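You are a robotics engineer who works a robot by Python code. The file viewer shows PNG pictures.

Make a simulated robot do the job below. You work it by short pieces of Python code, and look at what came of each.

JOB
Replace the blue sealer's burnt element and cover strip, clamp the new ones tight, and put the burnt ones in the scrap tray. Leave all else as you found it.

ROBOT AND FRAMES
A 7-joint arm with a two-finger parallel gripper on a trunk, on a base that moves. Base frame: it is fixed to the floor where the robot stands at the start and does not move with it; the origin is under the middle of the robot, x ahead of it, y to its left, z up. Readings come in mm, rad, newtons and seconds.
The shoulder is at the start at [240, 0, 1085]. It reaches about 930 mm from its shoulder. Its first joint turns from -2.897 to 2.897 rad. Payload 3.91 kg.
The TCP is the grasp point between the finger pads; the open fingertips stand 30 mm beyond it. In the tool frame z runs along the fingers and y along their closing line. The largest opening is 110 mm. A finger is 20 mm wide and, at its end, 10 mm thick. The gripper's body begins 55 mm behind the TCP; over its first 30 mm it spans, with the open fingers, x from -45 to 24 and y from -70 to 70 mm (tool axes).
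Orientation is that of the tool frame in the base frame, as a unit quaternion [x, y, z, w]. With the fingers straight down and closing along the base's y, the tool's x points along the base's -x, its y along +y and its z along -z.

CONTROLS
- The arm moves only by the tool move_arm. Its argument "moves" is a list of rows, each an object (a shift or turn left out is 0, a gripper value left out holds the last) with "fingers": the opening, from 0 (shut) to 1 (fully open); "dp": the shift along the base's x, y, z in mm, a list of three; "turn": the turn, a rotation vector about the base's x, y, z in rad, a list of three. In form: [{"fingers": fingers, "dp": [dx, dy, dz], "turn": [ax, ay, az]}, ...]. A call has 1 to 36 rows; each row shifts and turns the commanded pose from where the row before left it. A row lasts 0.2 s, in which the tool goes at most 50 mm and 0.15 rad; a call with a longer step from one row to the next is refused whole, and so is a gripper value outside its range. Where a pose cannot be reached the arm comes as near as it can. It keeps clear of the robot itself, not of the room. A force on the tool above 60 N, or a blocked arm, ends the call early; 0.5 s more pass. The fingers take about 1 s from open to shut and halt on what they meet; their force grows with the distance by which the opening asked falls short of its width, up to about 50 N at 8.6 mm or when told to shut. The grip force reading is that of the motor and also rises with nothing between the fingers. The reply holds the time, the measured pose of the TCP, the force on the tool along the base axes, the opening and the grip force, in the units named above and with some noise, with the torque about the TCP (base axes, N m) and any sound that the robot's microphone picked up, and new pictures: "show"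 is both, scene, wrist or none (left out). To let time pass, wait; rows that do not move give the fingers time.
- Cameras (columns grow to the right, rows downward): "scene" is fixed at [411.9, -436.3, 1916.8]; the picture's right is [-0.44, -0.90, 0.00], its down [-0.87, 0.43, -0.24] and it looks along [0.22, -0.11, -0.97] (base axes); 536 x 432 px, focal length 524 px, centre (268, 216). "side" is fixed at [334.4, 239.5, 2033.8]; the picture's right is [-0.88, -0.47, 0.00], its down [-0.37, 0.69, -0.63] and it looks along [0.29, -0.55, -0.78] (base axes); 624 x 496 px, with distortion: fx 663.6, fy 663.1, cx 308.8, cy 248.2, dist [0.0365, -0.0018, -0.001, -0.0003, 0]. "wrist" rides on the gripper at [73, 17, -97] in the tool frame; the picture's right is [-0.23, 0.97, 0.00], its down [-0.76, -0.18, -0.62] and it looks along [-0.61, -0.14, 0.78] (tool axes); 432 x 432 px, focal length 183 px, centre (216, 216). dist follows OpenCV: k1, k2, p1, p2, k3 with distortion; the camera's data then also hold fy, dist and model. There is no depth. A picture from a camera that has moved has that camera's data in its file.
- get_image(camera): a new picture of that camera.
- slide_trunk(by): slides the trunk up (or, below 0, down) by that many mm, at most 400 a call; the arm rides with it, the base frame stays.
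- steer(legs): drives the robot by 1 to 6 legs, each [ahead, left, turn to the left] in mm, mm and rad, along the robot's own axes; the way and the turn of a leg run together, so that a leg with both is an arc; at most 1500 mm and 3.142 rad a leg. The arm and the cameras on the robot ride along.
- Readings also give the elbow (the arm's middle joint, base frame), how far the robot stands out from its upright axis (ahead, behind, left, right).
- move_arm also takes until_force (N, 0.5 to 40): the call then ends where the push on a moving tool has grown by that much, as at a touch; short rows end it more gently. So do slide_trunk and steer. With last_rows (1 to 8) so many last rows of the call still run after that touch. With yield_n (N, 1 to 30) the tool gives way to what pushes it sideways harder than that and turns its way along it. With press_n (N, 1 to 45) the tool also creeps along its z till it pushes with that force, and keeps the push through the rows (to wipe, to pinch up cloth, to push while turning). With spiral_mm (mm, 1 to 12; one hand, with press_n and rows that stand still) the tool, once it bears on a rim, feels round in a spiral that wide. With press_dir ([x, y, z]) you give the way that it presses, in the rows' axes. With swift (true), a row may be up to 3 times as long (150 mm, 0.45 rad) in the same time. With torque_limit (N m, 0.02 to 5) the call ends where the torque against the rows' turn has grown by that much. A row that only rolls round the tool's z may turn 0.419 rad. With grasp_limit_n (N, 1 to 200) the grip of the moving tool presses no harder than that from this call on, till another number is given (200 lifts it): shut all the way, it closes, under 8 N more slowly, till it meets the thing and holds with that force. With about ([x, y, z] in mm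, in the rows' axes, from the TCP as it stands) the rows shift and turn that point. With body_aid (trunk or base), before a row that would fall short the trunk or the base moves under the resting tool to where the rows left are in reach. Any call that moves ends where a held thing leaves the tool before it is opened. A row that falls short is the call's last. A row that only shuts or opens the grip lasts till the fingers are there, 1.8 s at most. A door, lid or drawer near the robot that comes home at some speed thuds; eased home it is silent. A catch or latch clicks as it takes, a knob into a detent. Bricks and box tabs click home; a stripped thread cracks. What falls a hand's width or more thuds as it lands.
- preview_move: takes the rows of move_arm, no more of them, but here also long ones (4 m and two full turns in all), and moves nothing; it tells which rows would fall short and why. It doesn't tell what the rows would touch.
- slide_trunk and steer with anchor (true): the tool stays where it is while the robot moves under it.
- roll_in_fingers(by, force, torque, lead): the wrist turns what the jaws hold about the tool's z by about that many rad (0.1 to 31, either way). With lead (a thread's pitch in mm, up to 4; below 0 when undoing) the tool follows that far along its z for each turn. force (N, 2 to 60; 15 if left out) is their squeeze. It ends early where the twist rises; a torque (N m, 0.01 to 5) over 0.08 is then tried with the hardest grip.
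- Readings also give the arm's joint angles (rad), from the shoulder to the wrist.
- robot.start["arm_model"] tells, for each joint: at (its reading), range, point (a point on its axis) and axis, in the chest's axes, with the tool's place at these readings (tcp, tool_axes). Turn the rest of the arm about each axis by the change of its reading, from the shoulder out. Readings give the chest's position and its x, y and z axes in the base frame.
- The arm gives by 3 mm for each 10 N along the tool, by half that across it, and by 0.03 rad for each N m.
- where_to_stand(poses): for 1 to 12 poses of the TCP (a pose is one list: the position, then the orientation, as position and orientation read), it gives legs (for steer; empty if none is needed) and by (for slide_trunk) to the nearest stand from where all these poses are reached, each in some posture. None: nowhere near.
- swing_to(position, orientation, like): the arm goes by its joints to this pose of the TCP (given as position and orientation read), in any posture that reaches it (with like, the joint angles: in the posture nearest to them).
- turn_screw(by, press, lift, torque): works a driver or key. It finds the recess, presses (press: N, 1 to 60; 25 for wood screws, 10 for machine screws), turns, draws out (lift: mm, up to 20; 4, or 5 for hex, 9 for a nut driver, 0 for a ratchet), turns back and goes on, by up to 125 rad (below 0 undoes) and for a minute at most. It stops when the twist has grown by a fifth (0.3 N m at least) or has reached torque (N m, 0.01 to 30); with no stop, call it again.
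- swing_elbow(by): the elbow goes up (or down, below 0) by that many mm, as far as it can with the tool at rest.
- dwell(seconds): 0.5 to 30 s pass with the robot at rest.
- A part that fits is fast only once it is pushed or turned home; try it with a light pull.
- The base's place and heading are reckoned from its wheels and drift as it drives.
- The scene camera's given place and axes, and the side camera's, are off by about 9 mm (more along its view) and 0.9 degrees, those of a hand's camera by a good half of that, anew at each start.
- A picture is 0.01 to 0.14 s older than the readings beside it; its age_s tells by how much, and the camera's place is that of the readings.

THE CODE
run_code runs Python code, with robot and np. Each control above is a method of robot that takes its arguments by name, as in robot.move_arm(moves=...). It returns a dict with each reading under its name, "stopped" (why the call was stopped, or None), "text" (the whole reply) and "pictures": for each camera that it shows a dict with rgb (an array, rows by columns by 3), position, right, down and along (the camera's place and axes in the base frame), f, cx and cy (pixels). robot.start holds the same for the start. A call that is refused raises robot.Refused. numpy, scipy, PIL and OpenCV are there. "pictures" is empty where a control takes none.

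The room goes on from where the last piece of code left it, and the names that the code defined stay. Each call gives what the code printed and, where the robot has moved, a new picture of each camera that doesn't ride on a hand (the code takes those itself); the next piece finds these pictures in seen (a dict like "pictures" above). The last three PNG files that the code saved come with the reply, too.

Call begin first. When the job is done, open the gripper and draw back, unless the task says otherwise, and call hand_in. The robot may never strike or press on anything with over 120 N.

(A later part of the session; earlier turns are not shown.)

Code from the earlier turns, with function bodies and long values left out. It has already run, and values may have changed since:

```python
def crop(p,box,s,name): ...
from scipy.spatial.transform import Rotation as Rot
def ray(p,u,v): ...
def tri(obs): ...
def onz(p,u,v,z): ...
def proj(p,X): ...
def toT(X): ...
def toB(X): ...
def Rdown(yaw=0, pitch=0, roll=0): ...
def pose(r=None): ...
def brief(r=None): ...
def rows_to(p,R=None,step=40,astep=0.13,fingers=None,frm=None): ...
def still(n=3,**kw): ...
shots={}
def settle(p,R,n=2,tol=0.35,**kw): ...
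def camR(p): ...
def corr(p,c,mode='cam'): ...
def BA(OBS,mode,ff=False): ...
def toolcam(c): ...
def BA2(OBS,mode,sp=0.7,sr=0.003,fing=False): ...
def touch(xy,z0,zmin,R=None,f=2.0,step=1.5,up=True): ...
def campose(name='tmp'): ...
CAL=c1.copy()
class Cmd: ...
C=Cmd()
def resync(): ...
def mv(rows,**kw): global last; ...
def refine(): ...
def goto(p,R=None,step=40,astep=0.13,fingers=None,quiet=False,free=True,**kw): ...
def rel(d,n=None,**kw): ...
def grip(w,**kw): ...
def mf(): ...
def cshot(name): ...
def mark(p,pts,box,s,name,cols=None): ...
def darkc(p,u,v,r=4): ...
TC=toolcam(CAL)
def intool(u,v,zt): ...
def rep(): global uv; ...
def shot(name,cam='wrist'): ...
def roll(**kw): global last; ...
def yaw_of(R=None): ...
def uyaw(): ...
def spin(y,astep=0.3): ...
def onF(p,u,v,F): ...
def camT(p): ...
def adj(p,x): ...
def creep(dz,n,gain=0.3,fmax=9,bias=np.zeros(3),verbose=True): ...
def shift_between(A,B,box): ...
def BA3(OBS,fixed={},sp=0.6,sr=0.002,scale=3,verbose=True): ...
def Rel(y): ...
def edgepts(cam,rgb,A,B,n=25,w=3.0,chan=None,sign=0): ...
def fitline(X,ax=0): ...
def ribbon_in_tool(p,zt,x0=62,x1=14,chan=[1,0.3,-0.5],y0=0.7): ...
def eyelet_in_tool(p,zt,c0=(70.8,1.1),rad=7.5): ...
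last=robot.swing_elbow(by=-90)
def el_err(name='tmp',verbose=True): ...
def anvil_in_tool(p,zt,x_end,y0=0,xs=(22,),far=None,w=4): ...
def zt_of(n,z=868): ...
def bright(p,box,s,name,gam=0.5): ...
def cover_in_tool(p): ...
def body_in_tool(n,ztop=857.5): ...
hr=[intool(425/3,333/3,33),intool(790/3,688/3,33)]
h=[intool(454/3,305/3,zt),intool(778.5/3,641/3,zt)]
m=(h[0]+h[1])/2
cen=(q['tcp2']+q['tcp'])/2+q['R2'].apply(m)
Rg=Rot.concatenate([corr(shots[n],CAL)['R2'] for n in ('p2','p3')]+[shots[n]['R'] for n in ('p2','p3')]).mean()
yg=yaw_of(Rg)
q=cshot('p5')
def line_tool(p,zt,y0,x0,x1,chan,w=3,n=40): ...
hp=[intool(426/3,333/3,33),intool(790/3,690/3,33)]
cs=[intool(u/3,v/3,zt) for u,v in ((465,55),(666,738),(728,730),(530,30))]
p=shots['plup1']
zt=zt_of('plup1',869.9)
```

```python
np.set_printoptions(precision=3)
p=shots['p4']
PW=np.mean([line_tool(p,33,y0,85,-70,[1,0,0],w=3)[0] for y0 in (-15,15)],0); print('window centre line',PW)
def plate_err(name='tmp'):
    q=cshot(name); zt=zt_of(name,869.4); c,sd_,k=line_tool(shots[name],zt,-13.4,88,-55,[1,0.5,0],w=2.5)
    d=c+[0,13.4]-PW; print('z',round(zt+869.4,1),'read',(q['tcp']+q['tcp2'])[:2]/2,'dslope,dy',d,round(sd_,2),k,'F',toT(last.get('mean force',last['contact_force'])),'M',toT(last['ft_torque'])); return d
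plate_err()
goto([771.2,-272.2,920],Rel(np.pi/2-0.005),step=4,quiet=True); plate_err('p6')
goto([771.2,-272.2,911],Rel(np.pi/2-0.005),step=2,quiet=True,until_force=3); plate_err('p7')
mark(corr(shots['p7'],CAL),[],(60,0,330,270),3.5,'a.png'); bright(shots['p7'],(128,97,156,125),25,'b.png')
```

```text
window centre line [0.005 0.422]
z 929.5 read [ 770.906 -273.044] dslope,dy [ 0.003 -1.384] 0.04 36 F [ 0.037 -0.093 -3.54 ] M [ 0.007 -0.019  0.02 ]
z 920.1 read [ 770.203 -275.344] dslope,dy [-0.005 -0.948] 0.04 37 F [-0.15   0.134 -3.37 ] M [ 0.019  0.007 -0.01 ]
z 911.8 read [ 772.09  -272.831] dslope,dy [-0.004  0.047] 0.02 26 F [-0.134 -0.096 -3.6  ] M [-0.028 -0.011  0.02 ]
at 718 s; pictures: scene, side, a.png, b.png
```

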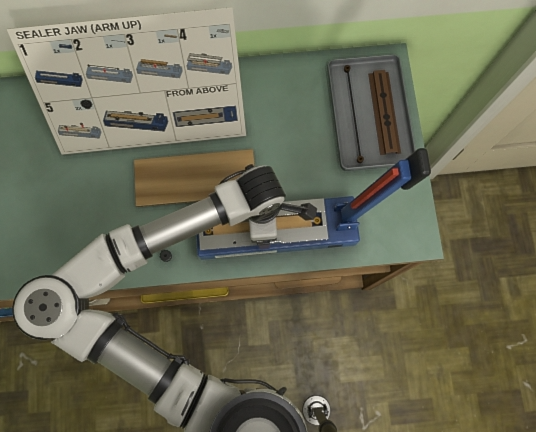

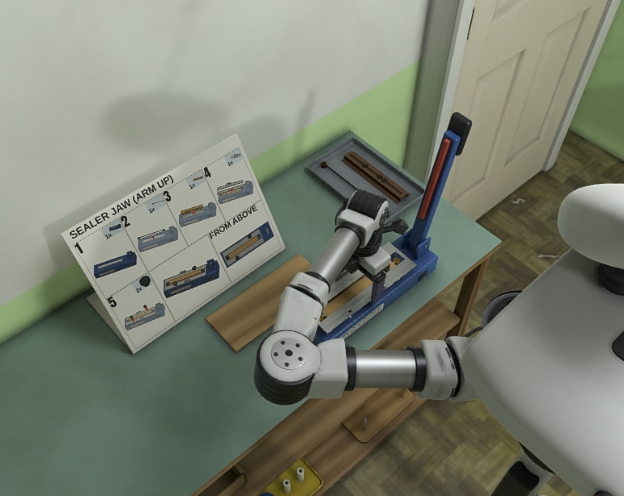

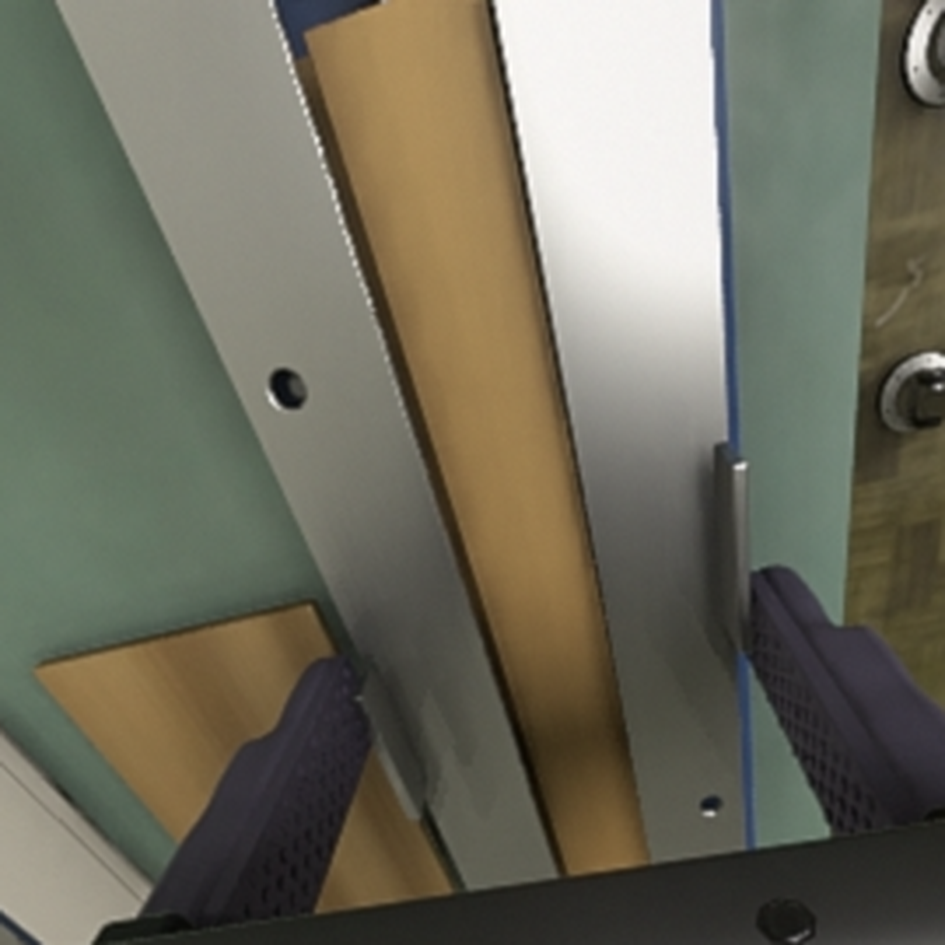

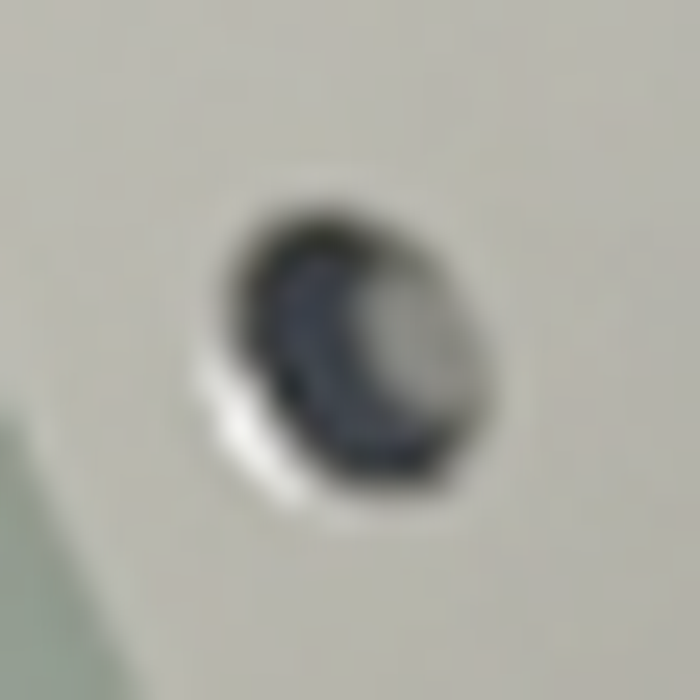

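```python
print('stud',intool(145,110.6,zt_of('p7',872)),'hole',hp[0],'cover corner',intool(60+305/3.5,33/3.5,zt_of('p7',869.4)))
goto(C.p,Rel(np.pi/2-0.0015),quiet=True); still(4); plate_err()
W=np.array([0,0,-3.4])
for i in range(8):
    f=toT(last['mean force'])-W; lat=np.where(np.abs(f[:2])>0.7,np.clip(f[:2]*0.4,-0.8,0.8),0)
    mv([{'dp':toB([lat[0],lat[1],-1.0]).tolist()}]+[{'dp':[0,0,0]}]*4); plate_err('p8'); f=toT(last['mean force'])-W
    if f[2]>2 or np.abs(f[:2]).max()>3: break
mark(corr(shots['p8'],CAL),[],(60,0,330,270),3.5,'a.png'); bright(shots['p8'],(128,97,156,125),25,'b.png')
```

```text
stud [ 59.311 -33.909  39.767] hole [ 59.999 -33.384  33.   ] cover corner [101.045 -12.716  42.367]
z 911.8 read [ 772.156 -272.856] dslope,dy [-0.004  0.074] 0.02 26 F [ 0.037  0.069 -3.48 ] M [ 0.022 -0.002  0.01 ]
z 909.9 read [ 772.645 -273.616] dslope,dy [0.062 0.298] 0.89 19 F [ 0.499  0.208 -3.13 ] M [-0.015 -0.017 -0.03 ]
z 909.4 read [ 771.995 -273.551] dslope,dy [ 0.033 -0.716] 0.55 27 F [ 0.298  0.279 -0.45 ] M [0.037 0.015 0.01 ]
at 722 s; pictures: scene, side, a.png, b.png
```

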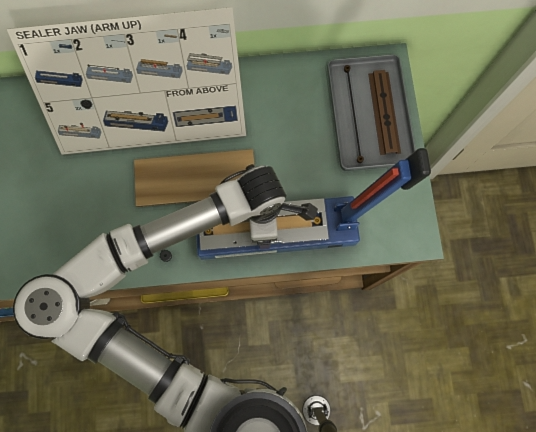

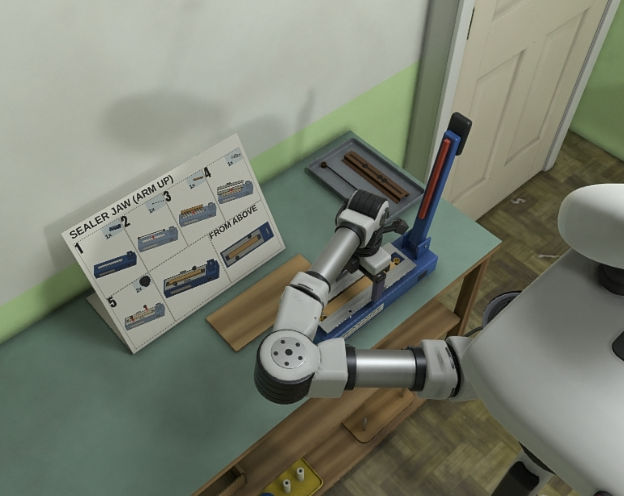

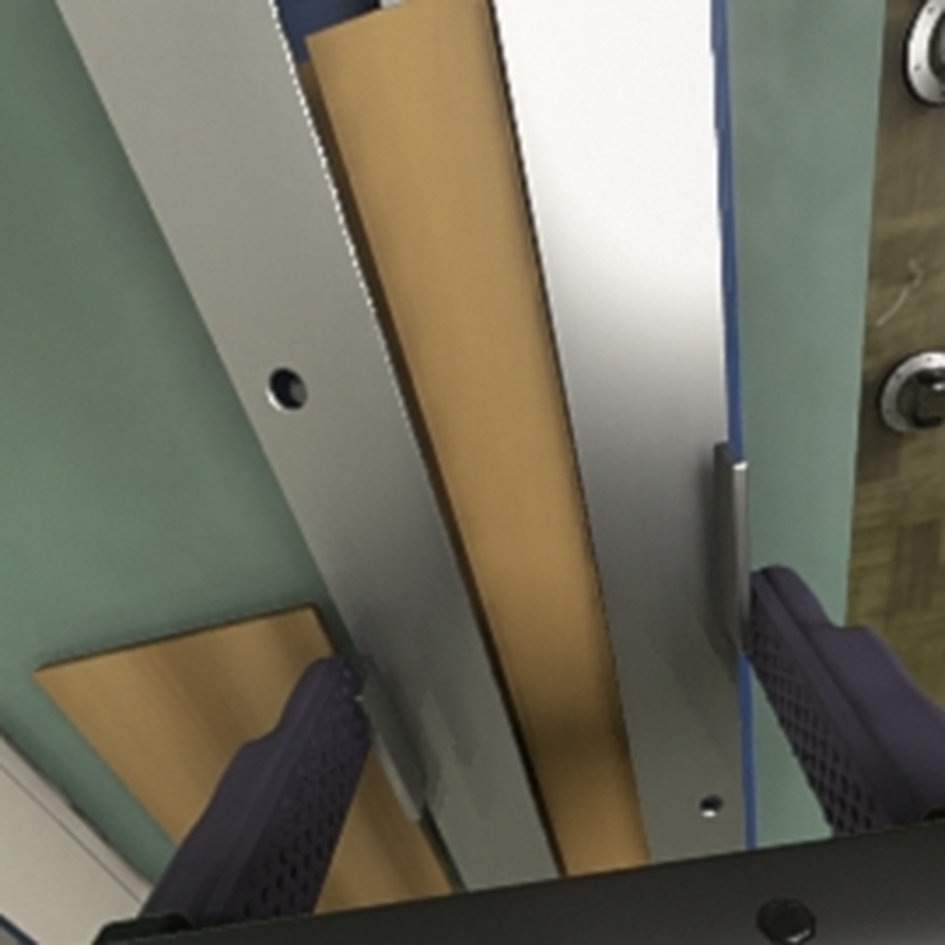

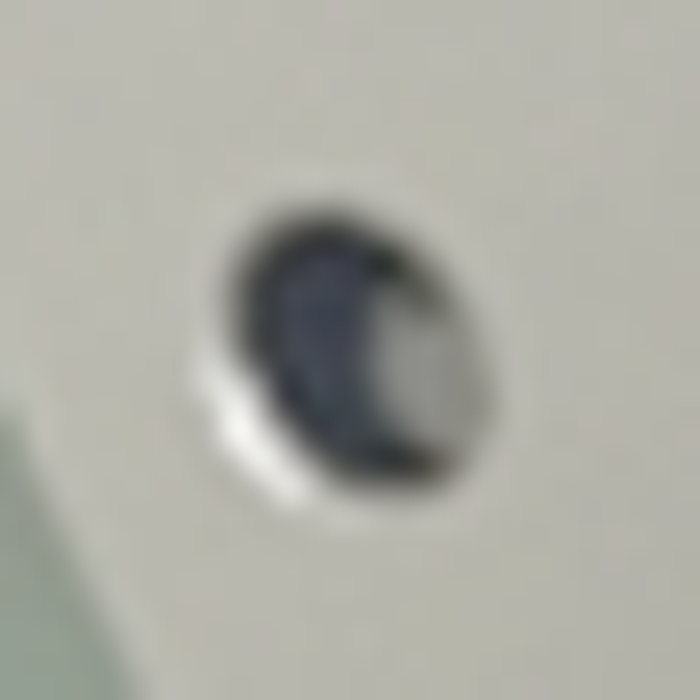

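```python
def stud_err(name,uv0=(144,111.5),zt=None):
    g=shots[name]['rgb'].astype(float)
    return g
s=intool(145.6,112.2,35.3); print(s,hp[0],s-hp[0], intool(145,110.6,37.6)-hp[0])
d=s-hp[0]
rel([0,0,2.0]); rel([-d[1],-d[0],0]); still(4); plate_err('p9'); print(zt_of('p9',874.3))
bright(shots['p9'],(128,97,156,125),25,'a.png')
print(proj(TC,[hp[0][0],hp[0][1],zt_of('p9',874.3)]), (proj(TC,[hp[0][0],hp[0][1],zt_of('p9',874.3)])-[128,97])*25)
```

```text
[ 58.704 -32.324  35.3  ] [ 59.999 -33.384  33.   ] [-1.294  1.061  2.3  ] [-0.539  0.263  4.6  ]
z 910.4 read [ 769.997 -272.426] dslope,dy [-0.006 -1.046] 0.04 25 F [-0.076  0.056 -3.55 ] M [-0.015 -0.017 -0.02 ]
36.129322898868395
[143.541 110.162] [388.531 329.051]
at 724 s; pictures: scene, side, a.png
```

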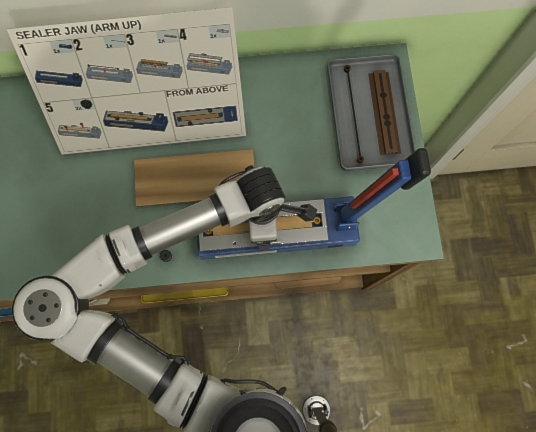

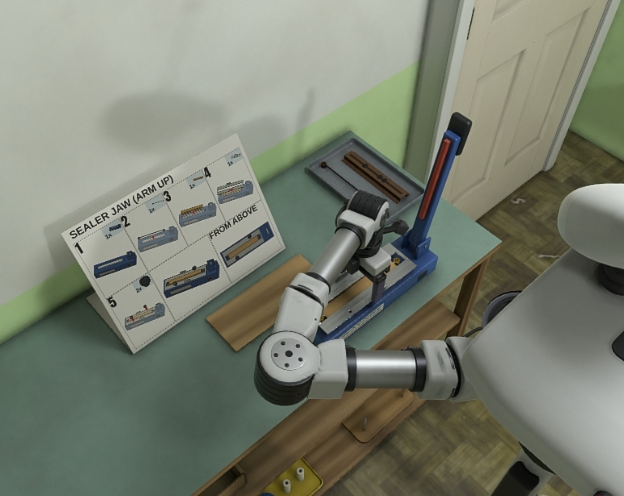

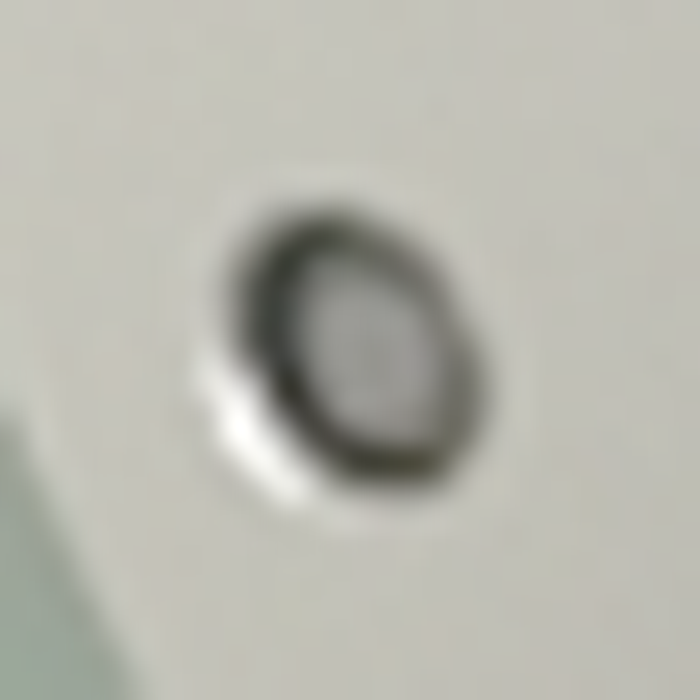

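```python
for i in range(20):
    f=toT(last['mean force'])-W; lat=np.where(np.abs(f[:2])>0.6,np.clip(f[:2]*0.4,-0.8,0.8),0)
    mv([{'dp':toB([lat[0],lat[1],-1.0]).tolist()}]+[{'dp':[0,0,0]}]*4); f=toT(last['mean force'])-W
    q=cshot('p10'); print((q['tcp']+q['tcp2'])/2,f,toT(last['ft_torque']))
    if f[2]>3.5 or np.abs(f[:2]).max()>5: break
mark(corr(shots['p10'],CAL),[],(60,0,330,270),3.5,'a.png'); bright(shots['p10'],(128,97,156,125),25,'b.png')
```

```text
[ 770.764 -271.465  909.736] [ 0.256  0.004 -0.31 ] [-0.026  0.011  0.02 ]
[ 770.746 -271.416  909.738] [-0.149 -0.059  0.11 ] [-0.002  0.032 -0.02 ]
[ 769.907 -271.961  909.366] [ 0.127 -1.52   2.04 ] [-0.003  0.063  0.13 ]
[ 769.914 -272.096  909.115] [ 0.065 -1.662  2.31 ] [0.064 0.111 0.08 ]
[ 771.202 -271.048  906.464] [-0.262 -0.372  0.24 ] [-0.03  -0.033  0.   ]
[ 770.421 -272.145  905.654] [-0.025  0.173 -0.19 ] [-0.041 -0.005 -0.02 ]
[ 771.195 -273.087  903.507] [-0.618  0.014 -0.12 ] [0.024 0.02  0.02 ]
[ 771.008 -272.248  902.675] [-0.407 -0.032 -0.34 ] [0.017 0.039 0.03 ]
[ 770.63  -272.23   900.886] [ 0.247  0.001 -0.32 ] [ 0.007 -0.019 -0.01 ]
[ 770.742 -272.587  901.738] [-0.172 -0.326 -0.08 ] [-0.009 -0.004  0.01 ]
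[ 769.791 -271.708  899.533] [ 0.299 -0.376 -0.01 ] [-0.005  0.041 -0.01 ]
[ 769.837 -272.566  898.263] [ 0.236  0.029 -0.12 ] [ 0.048 -0.013 -0.04 ]
[ 770.197 -271.567  899.284] [-0.089  0.116 -0.3  ] [-0.009 -0.004  0.   ]
[ 769.765 -271.565  897.354] [0.166 0.152 0.07 ] [0.011 0.026 0.   ]
[ 770.314 -271.722  895.528] [0.069 0.016 0.6  ] [-0.08   0.012  0.03 ]
[ 770.156 -273.528  894.98 ] [-0.267  0.486  1.2  ] [-0.119 -0.025  0.   ]
[ 770.1   -273.573  894.952] [-0.722  0.521  3.4  ] [-0.123 -0.07  -0.01 ]
[ 769.838 -273.553  894.968] [2.219 0.425 5.98 ] [-0.114 -0.066  0.04 ]
at 744 s; pictures: scene, side, a.png, b.png
```

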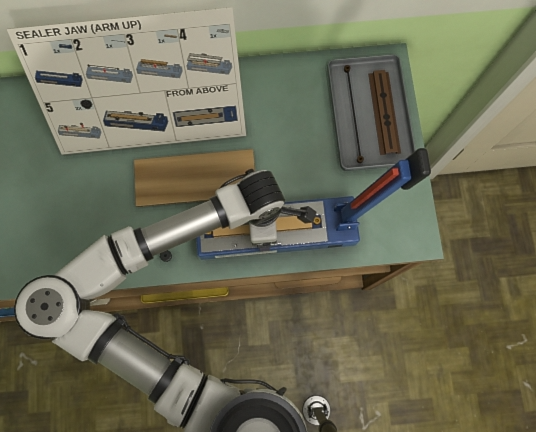

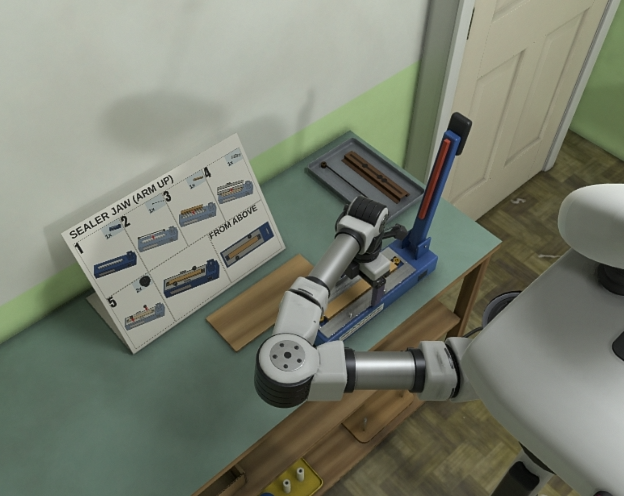

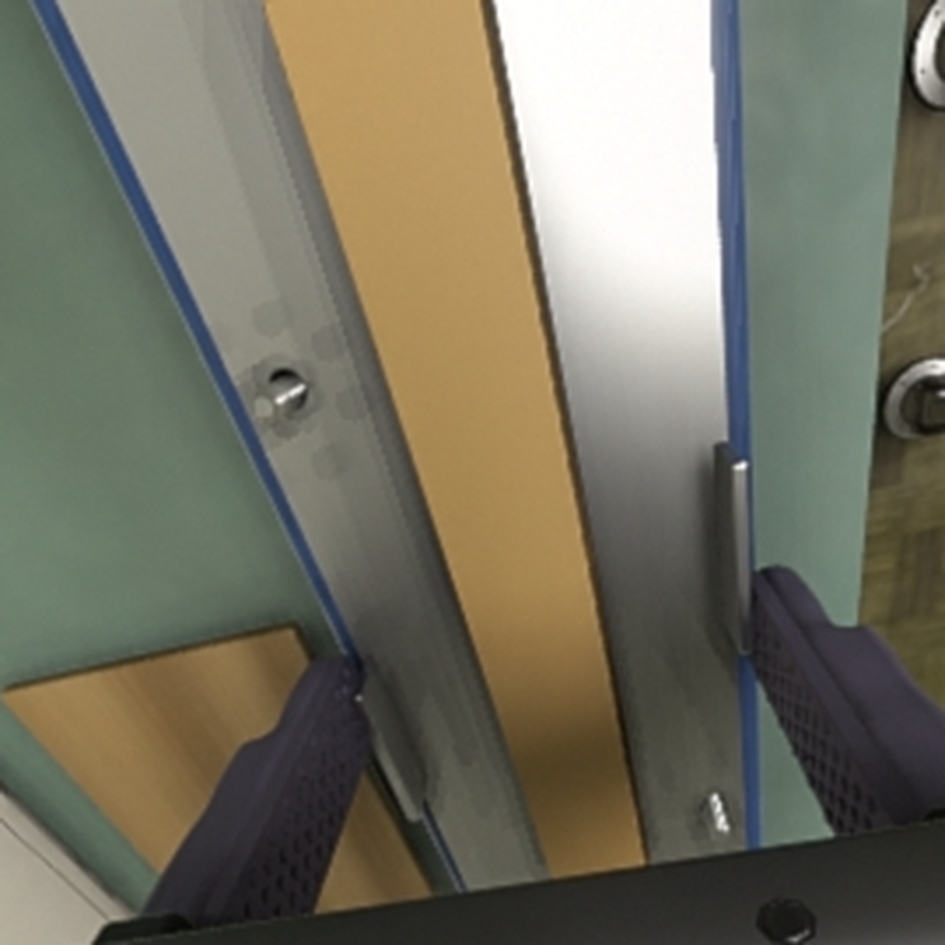

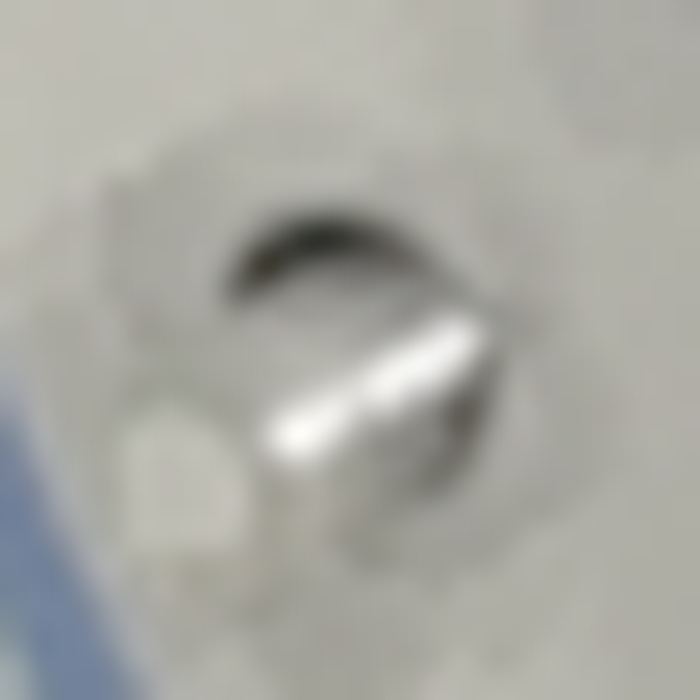

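```python
rel([0.3,0,1.0]); print(mf()); grip(100); q=cshot('p11')
goto(C.p+[0,0,45],Rdown(np.pi/2),step=8,quiet=True); grip(110); q=cshot('r0')
goto([780,-275,940],Rdown(0.8),quiet=True); goto([790,-262,950],Rdown(0),quiet=True); q=cshot('r1'); mark(q,[],(0,0,432,290),3,'a.png')
grip(44)
goto([795,-60,940],Rdown(0),quiet=True); goto([795,-60.5,865],Rdown(0),step=15)
q=cshot('r2'); mark(q,[],(140,110,300,240),6,'b.png')
```

```text
[-0.17   0.567  0.14 ]
t 763.5 T [794.007 -61.107 865.2  ] rot [0.002, -0.002, 0.002] F [ 0.504  0.629 -1.   ] M [ 0.015 -0.037  0.   ] grip 43.6 0.0 stop None {}
   cmd [794.884 -60.59  864.982] [0.0, -0.0, 0.0]
at 764 s; pictures: scene, side, a.png, b.png
```

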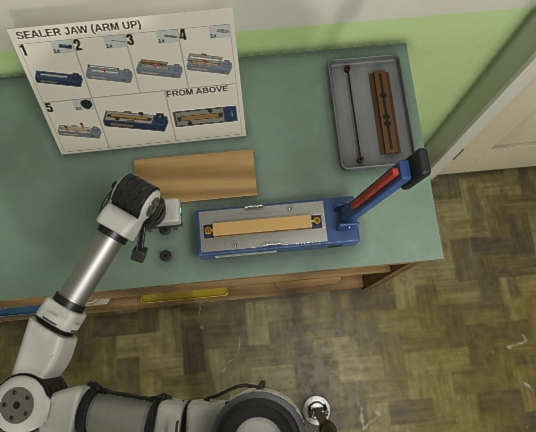

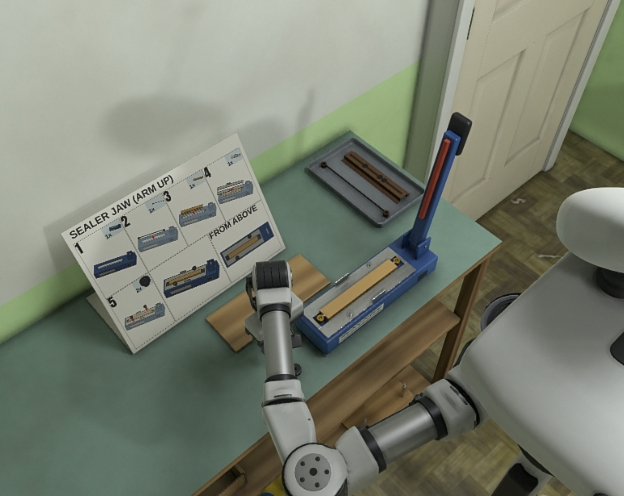

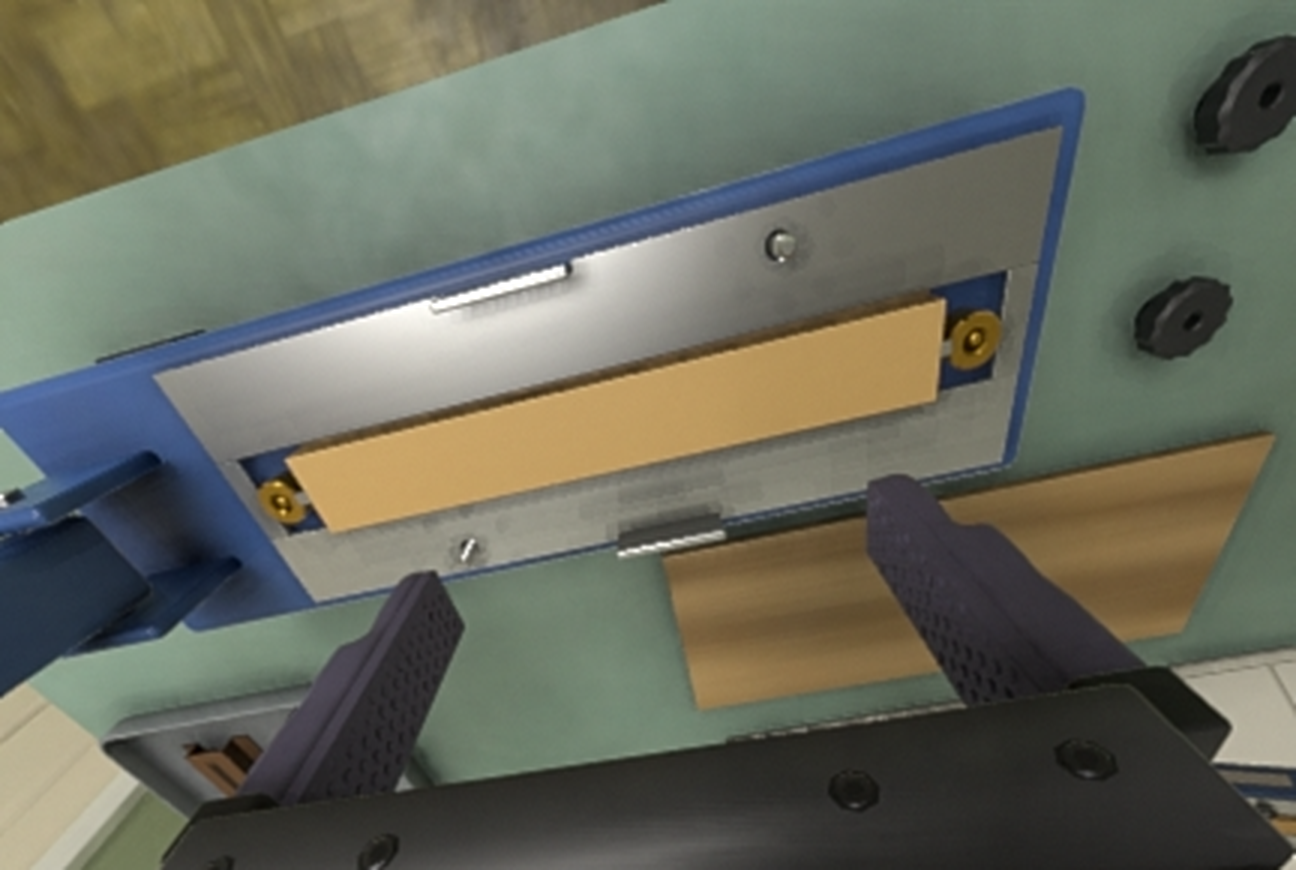

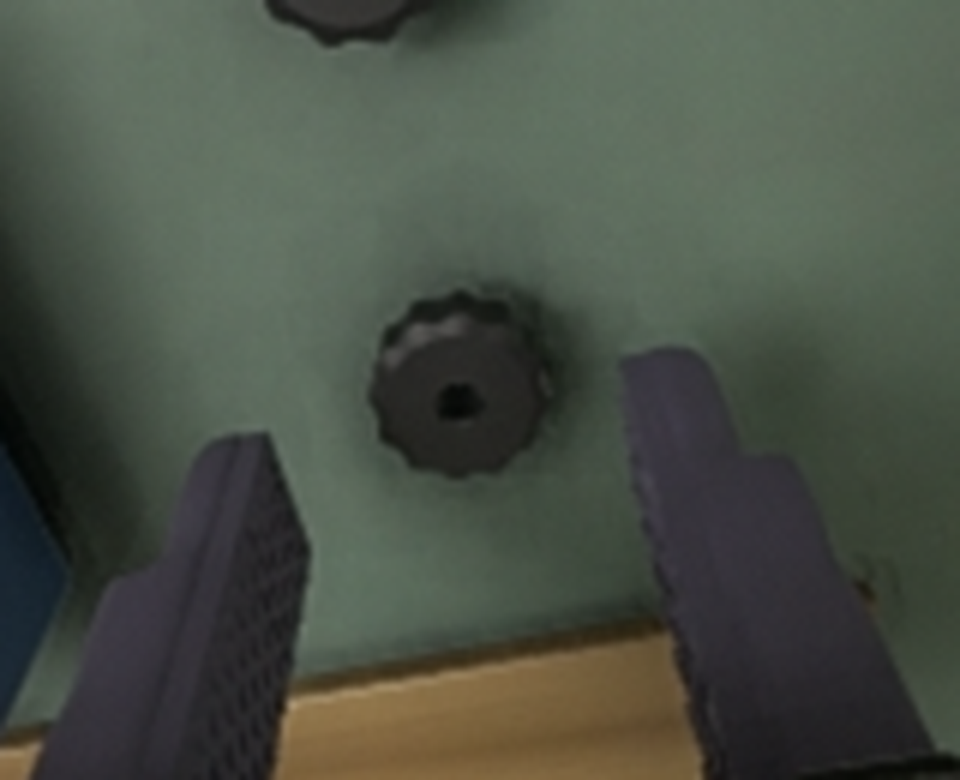

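```python
def nut_in_tool(name,ztop,uv0):
    q=cshot(name); zt=zt_of(name,ztop); u=darkc(shots[name],*uv0); return intool(*u,zt),u,q
def pick_nut(xy,name,zg=843.2):
    q=cshot(name); g=proj(q,[xy[0],xy[1],820.7]); s,u,q=nut_in_tool(name,820.7,g); print(s)
    goto([C.p[0]-s[0],C.p[1]+s[1],zg],Rdown(0),step=3,until_force=3,quiet=True)
    for it in range(3):
        s,u,q=nut_in_tool(name,820.7,proj(TC,[0,0,22.4])); print(s,zt_of(name,0))
        if abs(s[0])<0.6 and abs(s[1])<1.0: break
        rel([-s[0],s[1],0]); still(3)
    grip(0,grasp_limit_n=22); still(3); brief(); zg=zt_of(name,0)
    rel([0,0,12],4); still(2); p=shot(name); u=darkc(p,*proj(TC,[0,0,22.4])); s=intool(*u,zg-820.7); print('held at',s); return s
NS=pick_nut([795,-61],'r3')
goto([795,-60,950],Rdown(0),step=20,quiet=True)
goto([737,-212.3,950],Rdown(0),step=25,quiet=True); goto([737,-212.3,938],Rdown(0),step=5)
q=cshot('r4'); mark(q,[[737,-212.3,874.4],[737,-212.3,862]],(180,130,260,215),10,'a.png')
```

```text
[-0.144  0.686 44.156]
[ 0.541 -1.48  21.308] 842.0080692424739
[-0.362 -0.083 22.723] 843.4225014144961
t 770.2 T [794.211 -61.349 842.9  ] rot [0.002, -0.002, 0.002] F [-0.705  0.152  0.2  ] M [-0.02   0.024  0.02 ] grip 25.2 19.7 stop None {}
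held at [-0.407 -0.202 22.723]
t 777.6 T [ 736.618 -211.486  937.1  ] rot [0.002, -0.002, 0.002] F [-0.201  0.781  0.3  ] M [-0.004  0.009 -0.01 ] grip 25.2 19.0 stop None {}
   cmd [ 736.904 -212.2    937.996] [0.0, -0.0, 0.0]
at 778 s; pictures: scene, side, a.png
```

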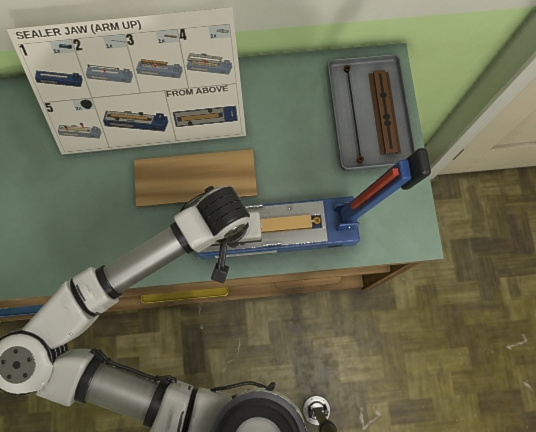

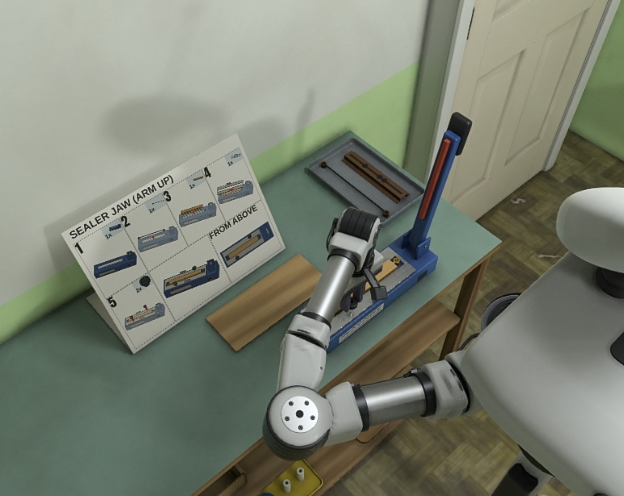

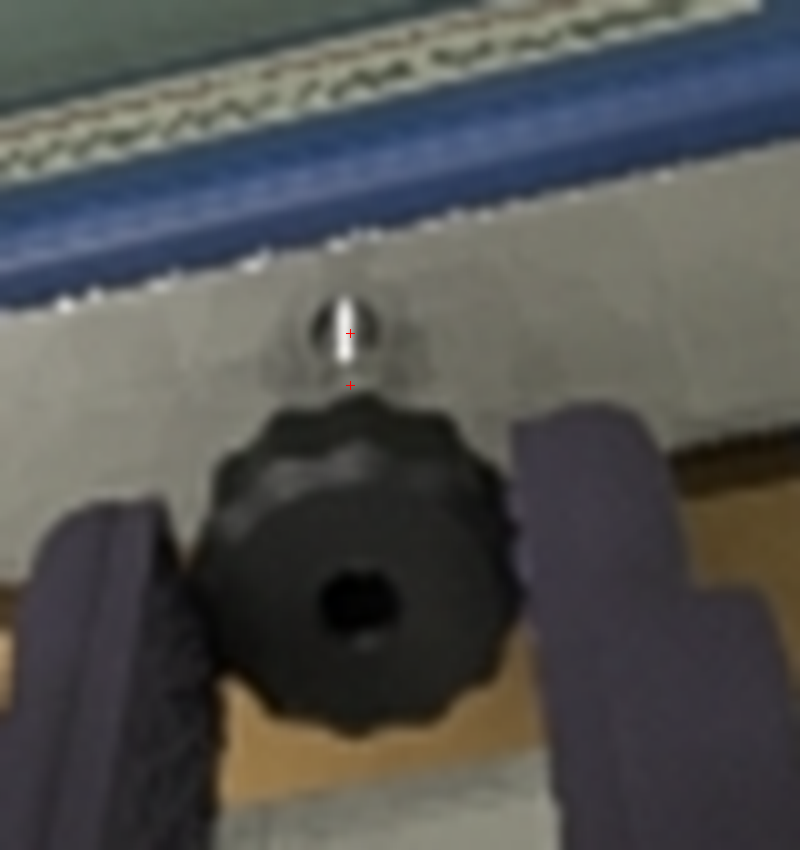

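```python
def descend(xy,n=14,fz=3.0,name='r5'):
    still(4)
    for i in range(n):
        f=toT(last['mean force']); lat=np.where(np.abs(f[:2])>0.6,np.clip(f[:2]*0.4,-0.8,0.8),0)
        mv([{'dp':toB([lat[0],lat[1],-1.0]).tolist()}]+[{'dp':[0,0,0]}]*4); f=toT(last['mean force'])
        q=cshot(name); print((q['tcp']+q['tcp2'])/2,f,toT(last['ft_torque']))
        if f[2]>fz or np.abs(f[:2]).max()>5: break
    return q
goto([736.5,-212.4,925],Rdown(0),step=4,quiet=True); goto([736.5,-212.4,918],Rdown(0),step=2,until_force=2)
q=descend(None); mark(q,[],(140,110,300,240),5,'a.png')
```

```text
t 780.9 T [ 736.782 -212.174  915.2  ] rot [0.002, -0.002, 0.002] F [ 0.815 -0.431 -0.7  ] M [0.028 0.011 0.01 ] grip 25.2 19.0 stop None {}
   cmd [ 736.525 -212.395  917.806] [0.0, -0.0, 0.0]
[ 736.666 -212.998  916.673] [-0.009  0.05  -0.02 ] [-0.004 -0.045  0.03 ]
[ 736.796 -212.74   915.897] [ 0.231  0.123 -0.25 ] [-0.017  0.015  0.02 ]
[ 736.271 -213.634  914.149] [-0.045  0.004 -0.09 ] [ 0.002 -0.032 -0.01 ]
[ 736.968 -212.949  912.831] [-0.17   0.266 -0.4  ] [0.006 0.013 0.   ]
[ 736.511 -213.182  913.286] [ 0.302 -1.064  0.24 ] [-0.02   0.024  0.02 ]
[ 736.362 -211.871  911.574] [ 0.048 -0.422  0.   ] [-0.028 -0.011  0.03 ]
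[ 736.361 -211.873  911.574] [ 0.058 -0.257 -0.24 ] [-0.011  0.028  0.02 ]
[ 736.179 -212.895  911.266] [-0.218 -0.075 -0.27 ] [-0.013  0.006  0.02 ]
[ 737.221 -213.192  909.829] [0.18  0.007 0.18 ] [-0.002 -0.022  0.   ]
[ 735.427 -212.092  908.402] [ 1.677 -0.897  0.24 ] [-0.026 -0.043  0.03 ]
[ 736.574 -213.514  907.088] [ 0.65   0.504 -0.06 ] [-0.015 -0.017  0.02 ]
[ 736.931 -213.688  905.606] [1.015 0.67  0.45 ] [0.032 0.002 0.01 ]
[ 736.409 -213.07   905.977] [ 0.611 -1.576  5.19 ] [-0.076  0.056  0.03 ]
at 796 s; pictures: scene, side, a.png
```

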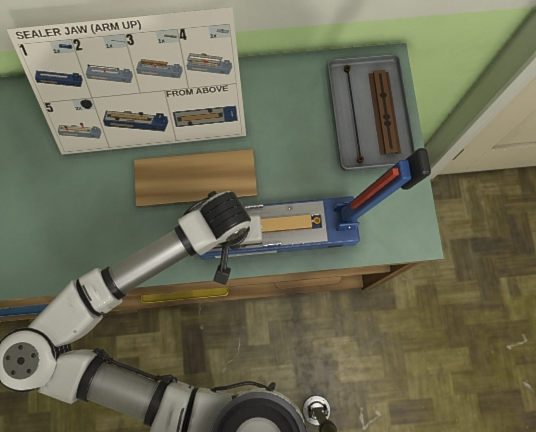

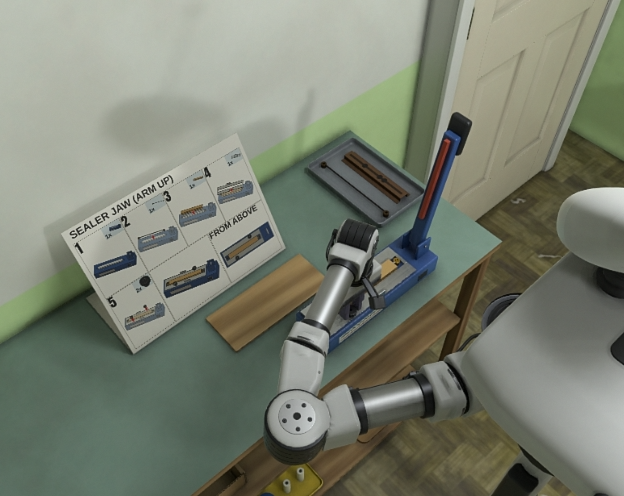

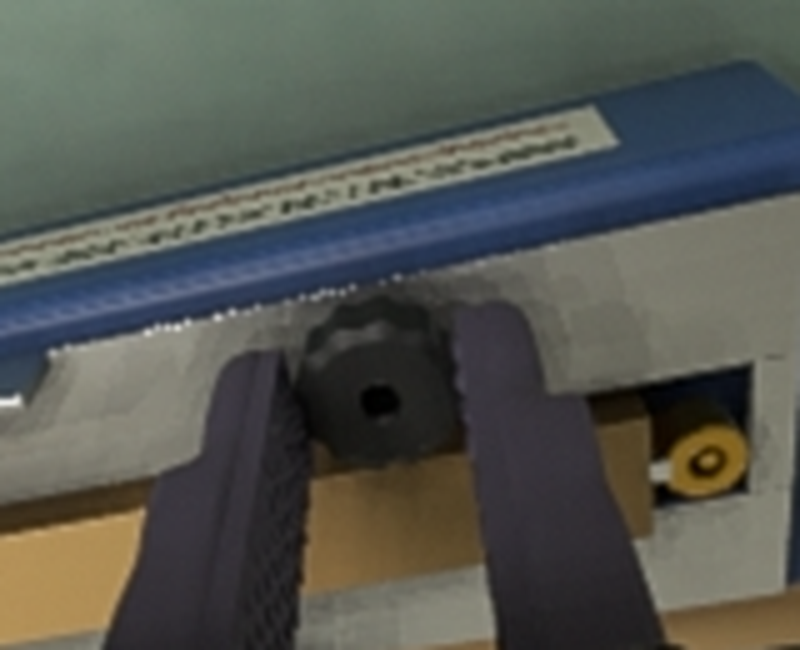

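```python
rel([0,-0.3,0.5]); print(mf())
r=roll(by=14,force=15,torque=0.15,lead=0.8); brief(); uv=(215.6,190.3); rep()
q=cshot('r6'); mark(q,[],(140,110,300,240),5,'a.png')
```

```text
[0.438 0.28  2.75 ]
time: 854.8
position: [606.5, -467.1, 903.6]
orientation: [-0.612, 0.791, -0.002, 0.003]
contact_force: [-1.0, -0.5, -0.3]
mean force: [0.05, -0.09, -0.11]
ft_torque: [-0.02, -0.01, -0.01]
grip_width: 39.2
grasp_force: 0.0
joint angles: [-1.269, 1.841, 1.58, 2.389, 1.396, 1.368, 0.361]
elbow: [530.6, -119.3, 1175.4]
trunk travel left (down, up): [-594.0, 88.0]
robot x, y, heading: [64.8, -288.1, -0.364]
stands out: [627.0, 340.0, 393.0, 340.0]
chest position: [196.3, -335.6, 1079.3]
chest axes: [[0.9348, -0.3552, 0.0], [0.3552, 0.9348, 0.0], [0.0, 0.0, 1.0]]
fingers rolled: 13.998
strokes: 6
t 854.8 T [ 735.651 -211.76   903.6  ] rot [-0.003, -0.008, 1.693] F [-0.747 -0.832 -0.3  ] M [-0.015 -0.017 -0.01 ] grip 39.2 0.0 stop None {}
cmd [ 735.545 -213.205  903.802] read [ 735.651 -211.76   903.6  ] cam [ 735.439 -214.65   904.005] nut in tool [-1.012  0.453] [-1.269, 1.841, 1.58, 2.389, 1.396, 1.368, 0.361] [ 305.82  -240.073 1079.3  ]
at 855 s; pictures: scene, side, a.png
```

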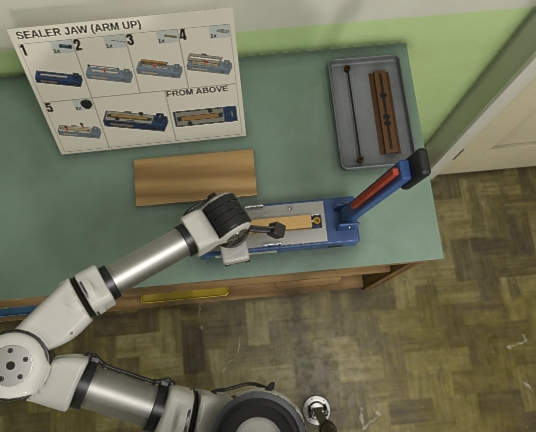

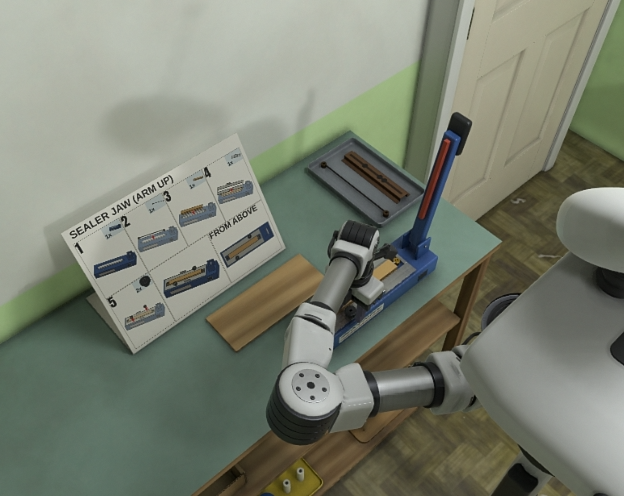

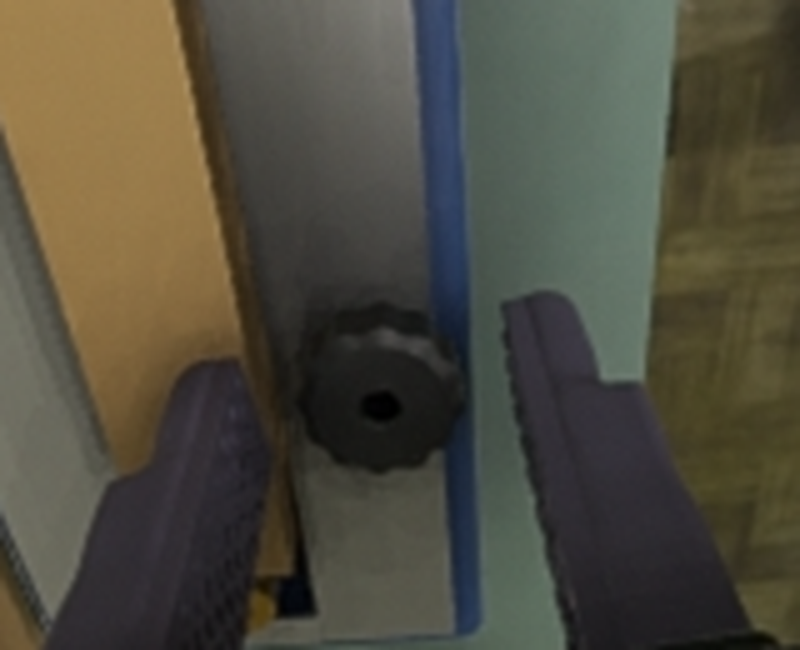

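```python
goto([736.4,-212.7,903.9],Rdown(yaw_of()),quiet=True); rep()
r=roll(by=14,force=15,torque=0.15,lead=0.8); brief(); rep()
q=cshot('r7'); mark(q,[],(140,110,300,240),5,'a.png')
```

```text
cmd [ 737.008 -212.943  904.498] read [ 738.131 -213.684  904.6  ] cam [ 737.1   -212.686  905.591] nut in tool [-1.399  1.382] [-1.262, 1.841, 1.581, 2.381, 1.389, 1.372, 0.365] [ 305.82  -240.073 1079.3  ]
time: 906.8
position: [605.3, -468.1, 902.5]
orientation: [0.063, 0.998, -0.001, 0.006]
contact_force: [-0.8, -1.2, -0.4]
mean force: [-0.01, -0.32, -0.17]
ft_torque: [0.04, 0.03, 0.0]
grip_width: 39.2
grasp_force: 0.1
joint angles: [-1.269, 1.78, 1.56, 2.391, 1.431, 1.422, 1.791]
elbow: [534.7, -117.8, 1154.3]
trunk travel left (down, up): [-594.0, 88.0]
robot x, y, heading: [64.8, -288.1, -0.364]
stands out: [617.0, 340.0, 396.0, 340.0]
chest position: [196.3, -335.6, 1079.3]
chest axes: [[0.9348, -0.3552, 0.0], [0.3552, 0.9348, 0.0], [0.0, 0.0, 1.0]]
fingers rolled: 13.998
strokes: 6
t 906.8 T [ 734.902 -213.131  902.5  ] rot [0.0, -0.012, 0.25] F [-0.303 -1.41  -0.4  ] M [0.026 0.043 0.   ] grip 39.2 0.1 stop None {}
cmd [ 735.684 -212.874  902.923] read [ 734.902 -213.131  902.5  ] cam [ 736.466 -212.616  903.346] nut in tool [-0.737  0.262] [-1.269, 1.78, 1.56, 2.391, 1.431, 1.422, 1.791] [ 305.82  -240.073 1079.3  ]
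at 907 s; pictures: scene, side, a.png
```

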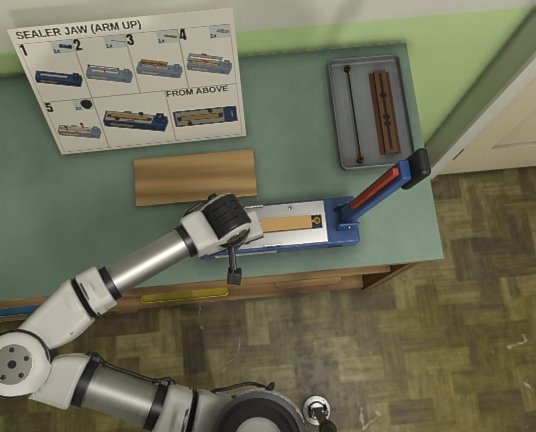

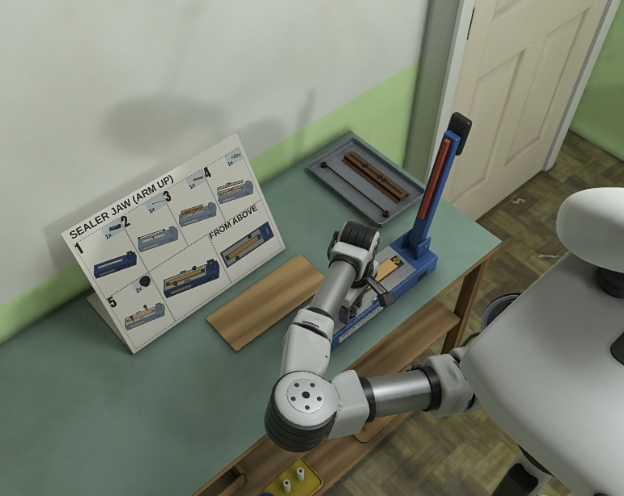

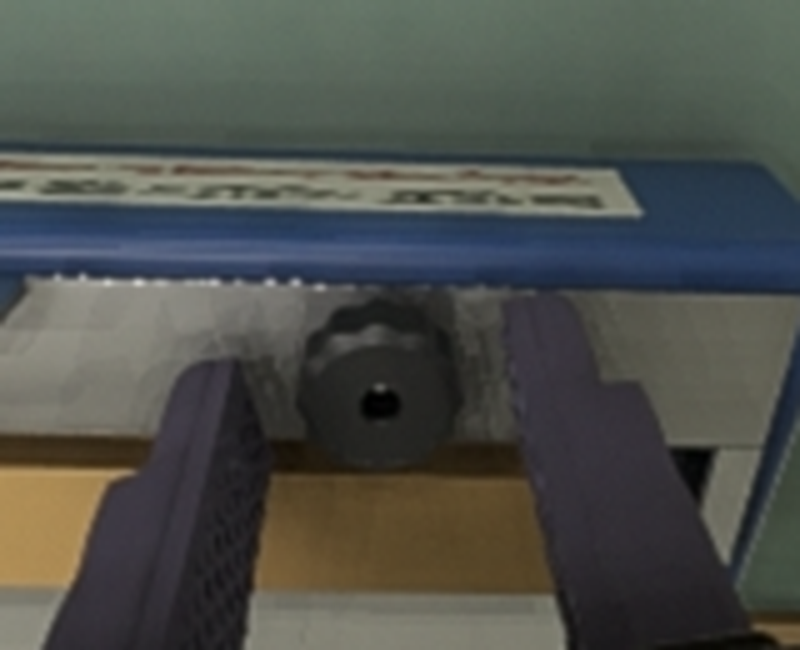

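```python
goto([736.4,-212.7,903.0],Rdown(yaw_of()),quiet=True); rep()
r=roll(by=7,force=15,torque=0.15,lead=0.8); brief(); rep()
q=cshot('r8'); mark(q,[],(140,110,300,240),5,'a.png')
```

```text
cmd [ 735.986 -213.064  902.975] read [ 735.125 -213.151  902.5  ] cam [ 736.021 -213.703  903.399] nut in tool [-0.848  0.255] [-1.265, 1.78, 1.562, 2.386, 1.424, 1.428, 1.794] [ 305.82  -240.073 1079.3  ]
time: 931.0
position: [605.1, -468.4, 902.8]
orientation: [-0.663, 0.749, 0.003, 0.001]
contact_force: [1.3, 0.5, 0.5]
mean force: [-0.03, -0.04, 0.07]
ft_torque: [0.01, 0.01, -0.04]
grip_width: 39.5
grasp_force: 0.0
joint angles: [-1.26, 1.904, 1.611, 2.382, 1.363, 1.309, 0.241]
elbow: [530.5, -127.7, 1193.9]
trunk travel left (down, up): [-594.0, 88.0]
robot x, y, heading: [64.8, -288.1, -0.364]
stands out: [630.0, 340.0, 387.0, 340.0]
chest position: [196.3, -335.6, 1079.3]
chest axes: [[0.9348, -0.3552, 0.0], [0.3552, 0.9348, 0.0], [0.0, 0.0, 1.0]]
fingers rolled: 0.942
strokes: 3
stopped: the twist at the wrist rose to the torque asked for
t 931.0 T [ 734.826 -213.484  902.8  ] rot [0.007, -0.001, 1.825] F [1.026 0.942 0.5  ] M [ 0.006  0.013 -0.04 ] grip 39.5 0.0 stop the twist at the wrist rose to the torque asked for {}
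cmd [ 735.523 -213.255  902.716] read [ 734.826 -213.484  902.8  ] cam [ 736.22  -213.027  902.632] nut in tool [-1.173  0.589] [-1.26, 1.904, 1.611, 2.382, 1.363, 1.309, 0.241] [ 305.82  -240.073 1079.3  ]
at 931 s; pictures: scene, side, a.png
```

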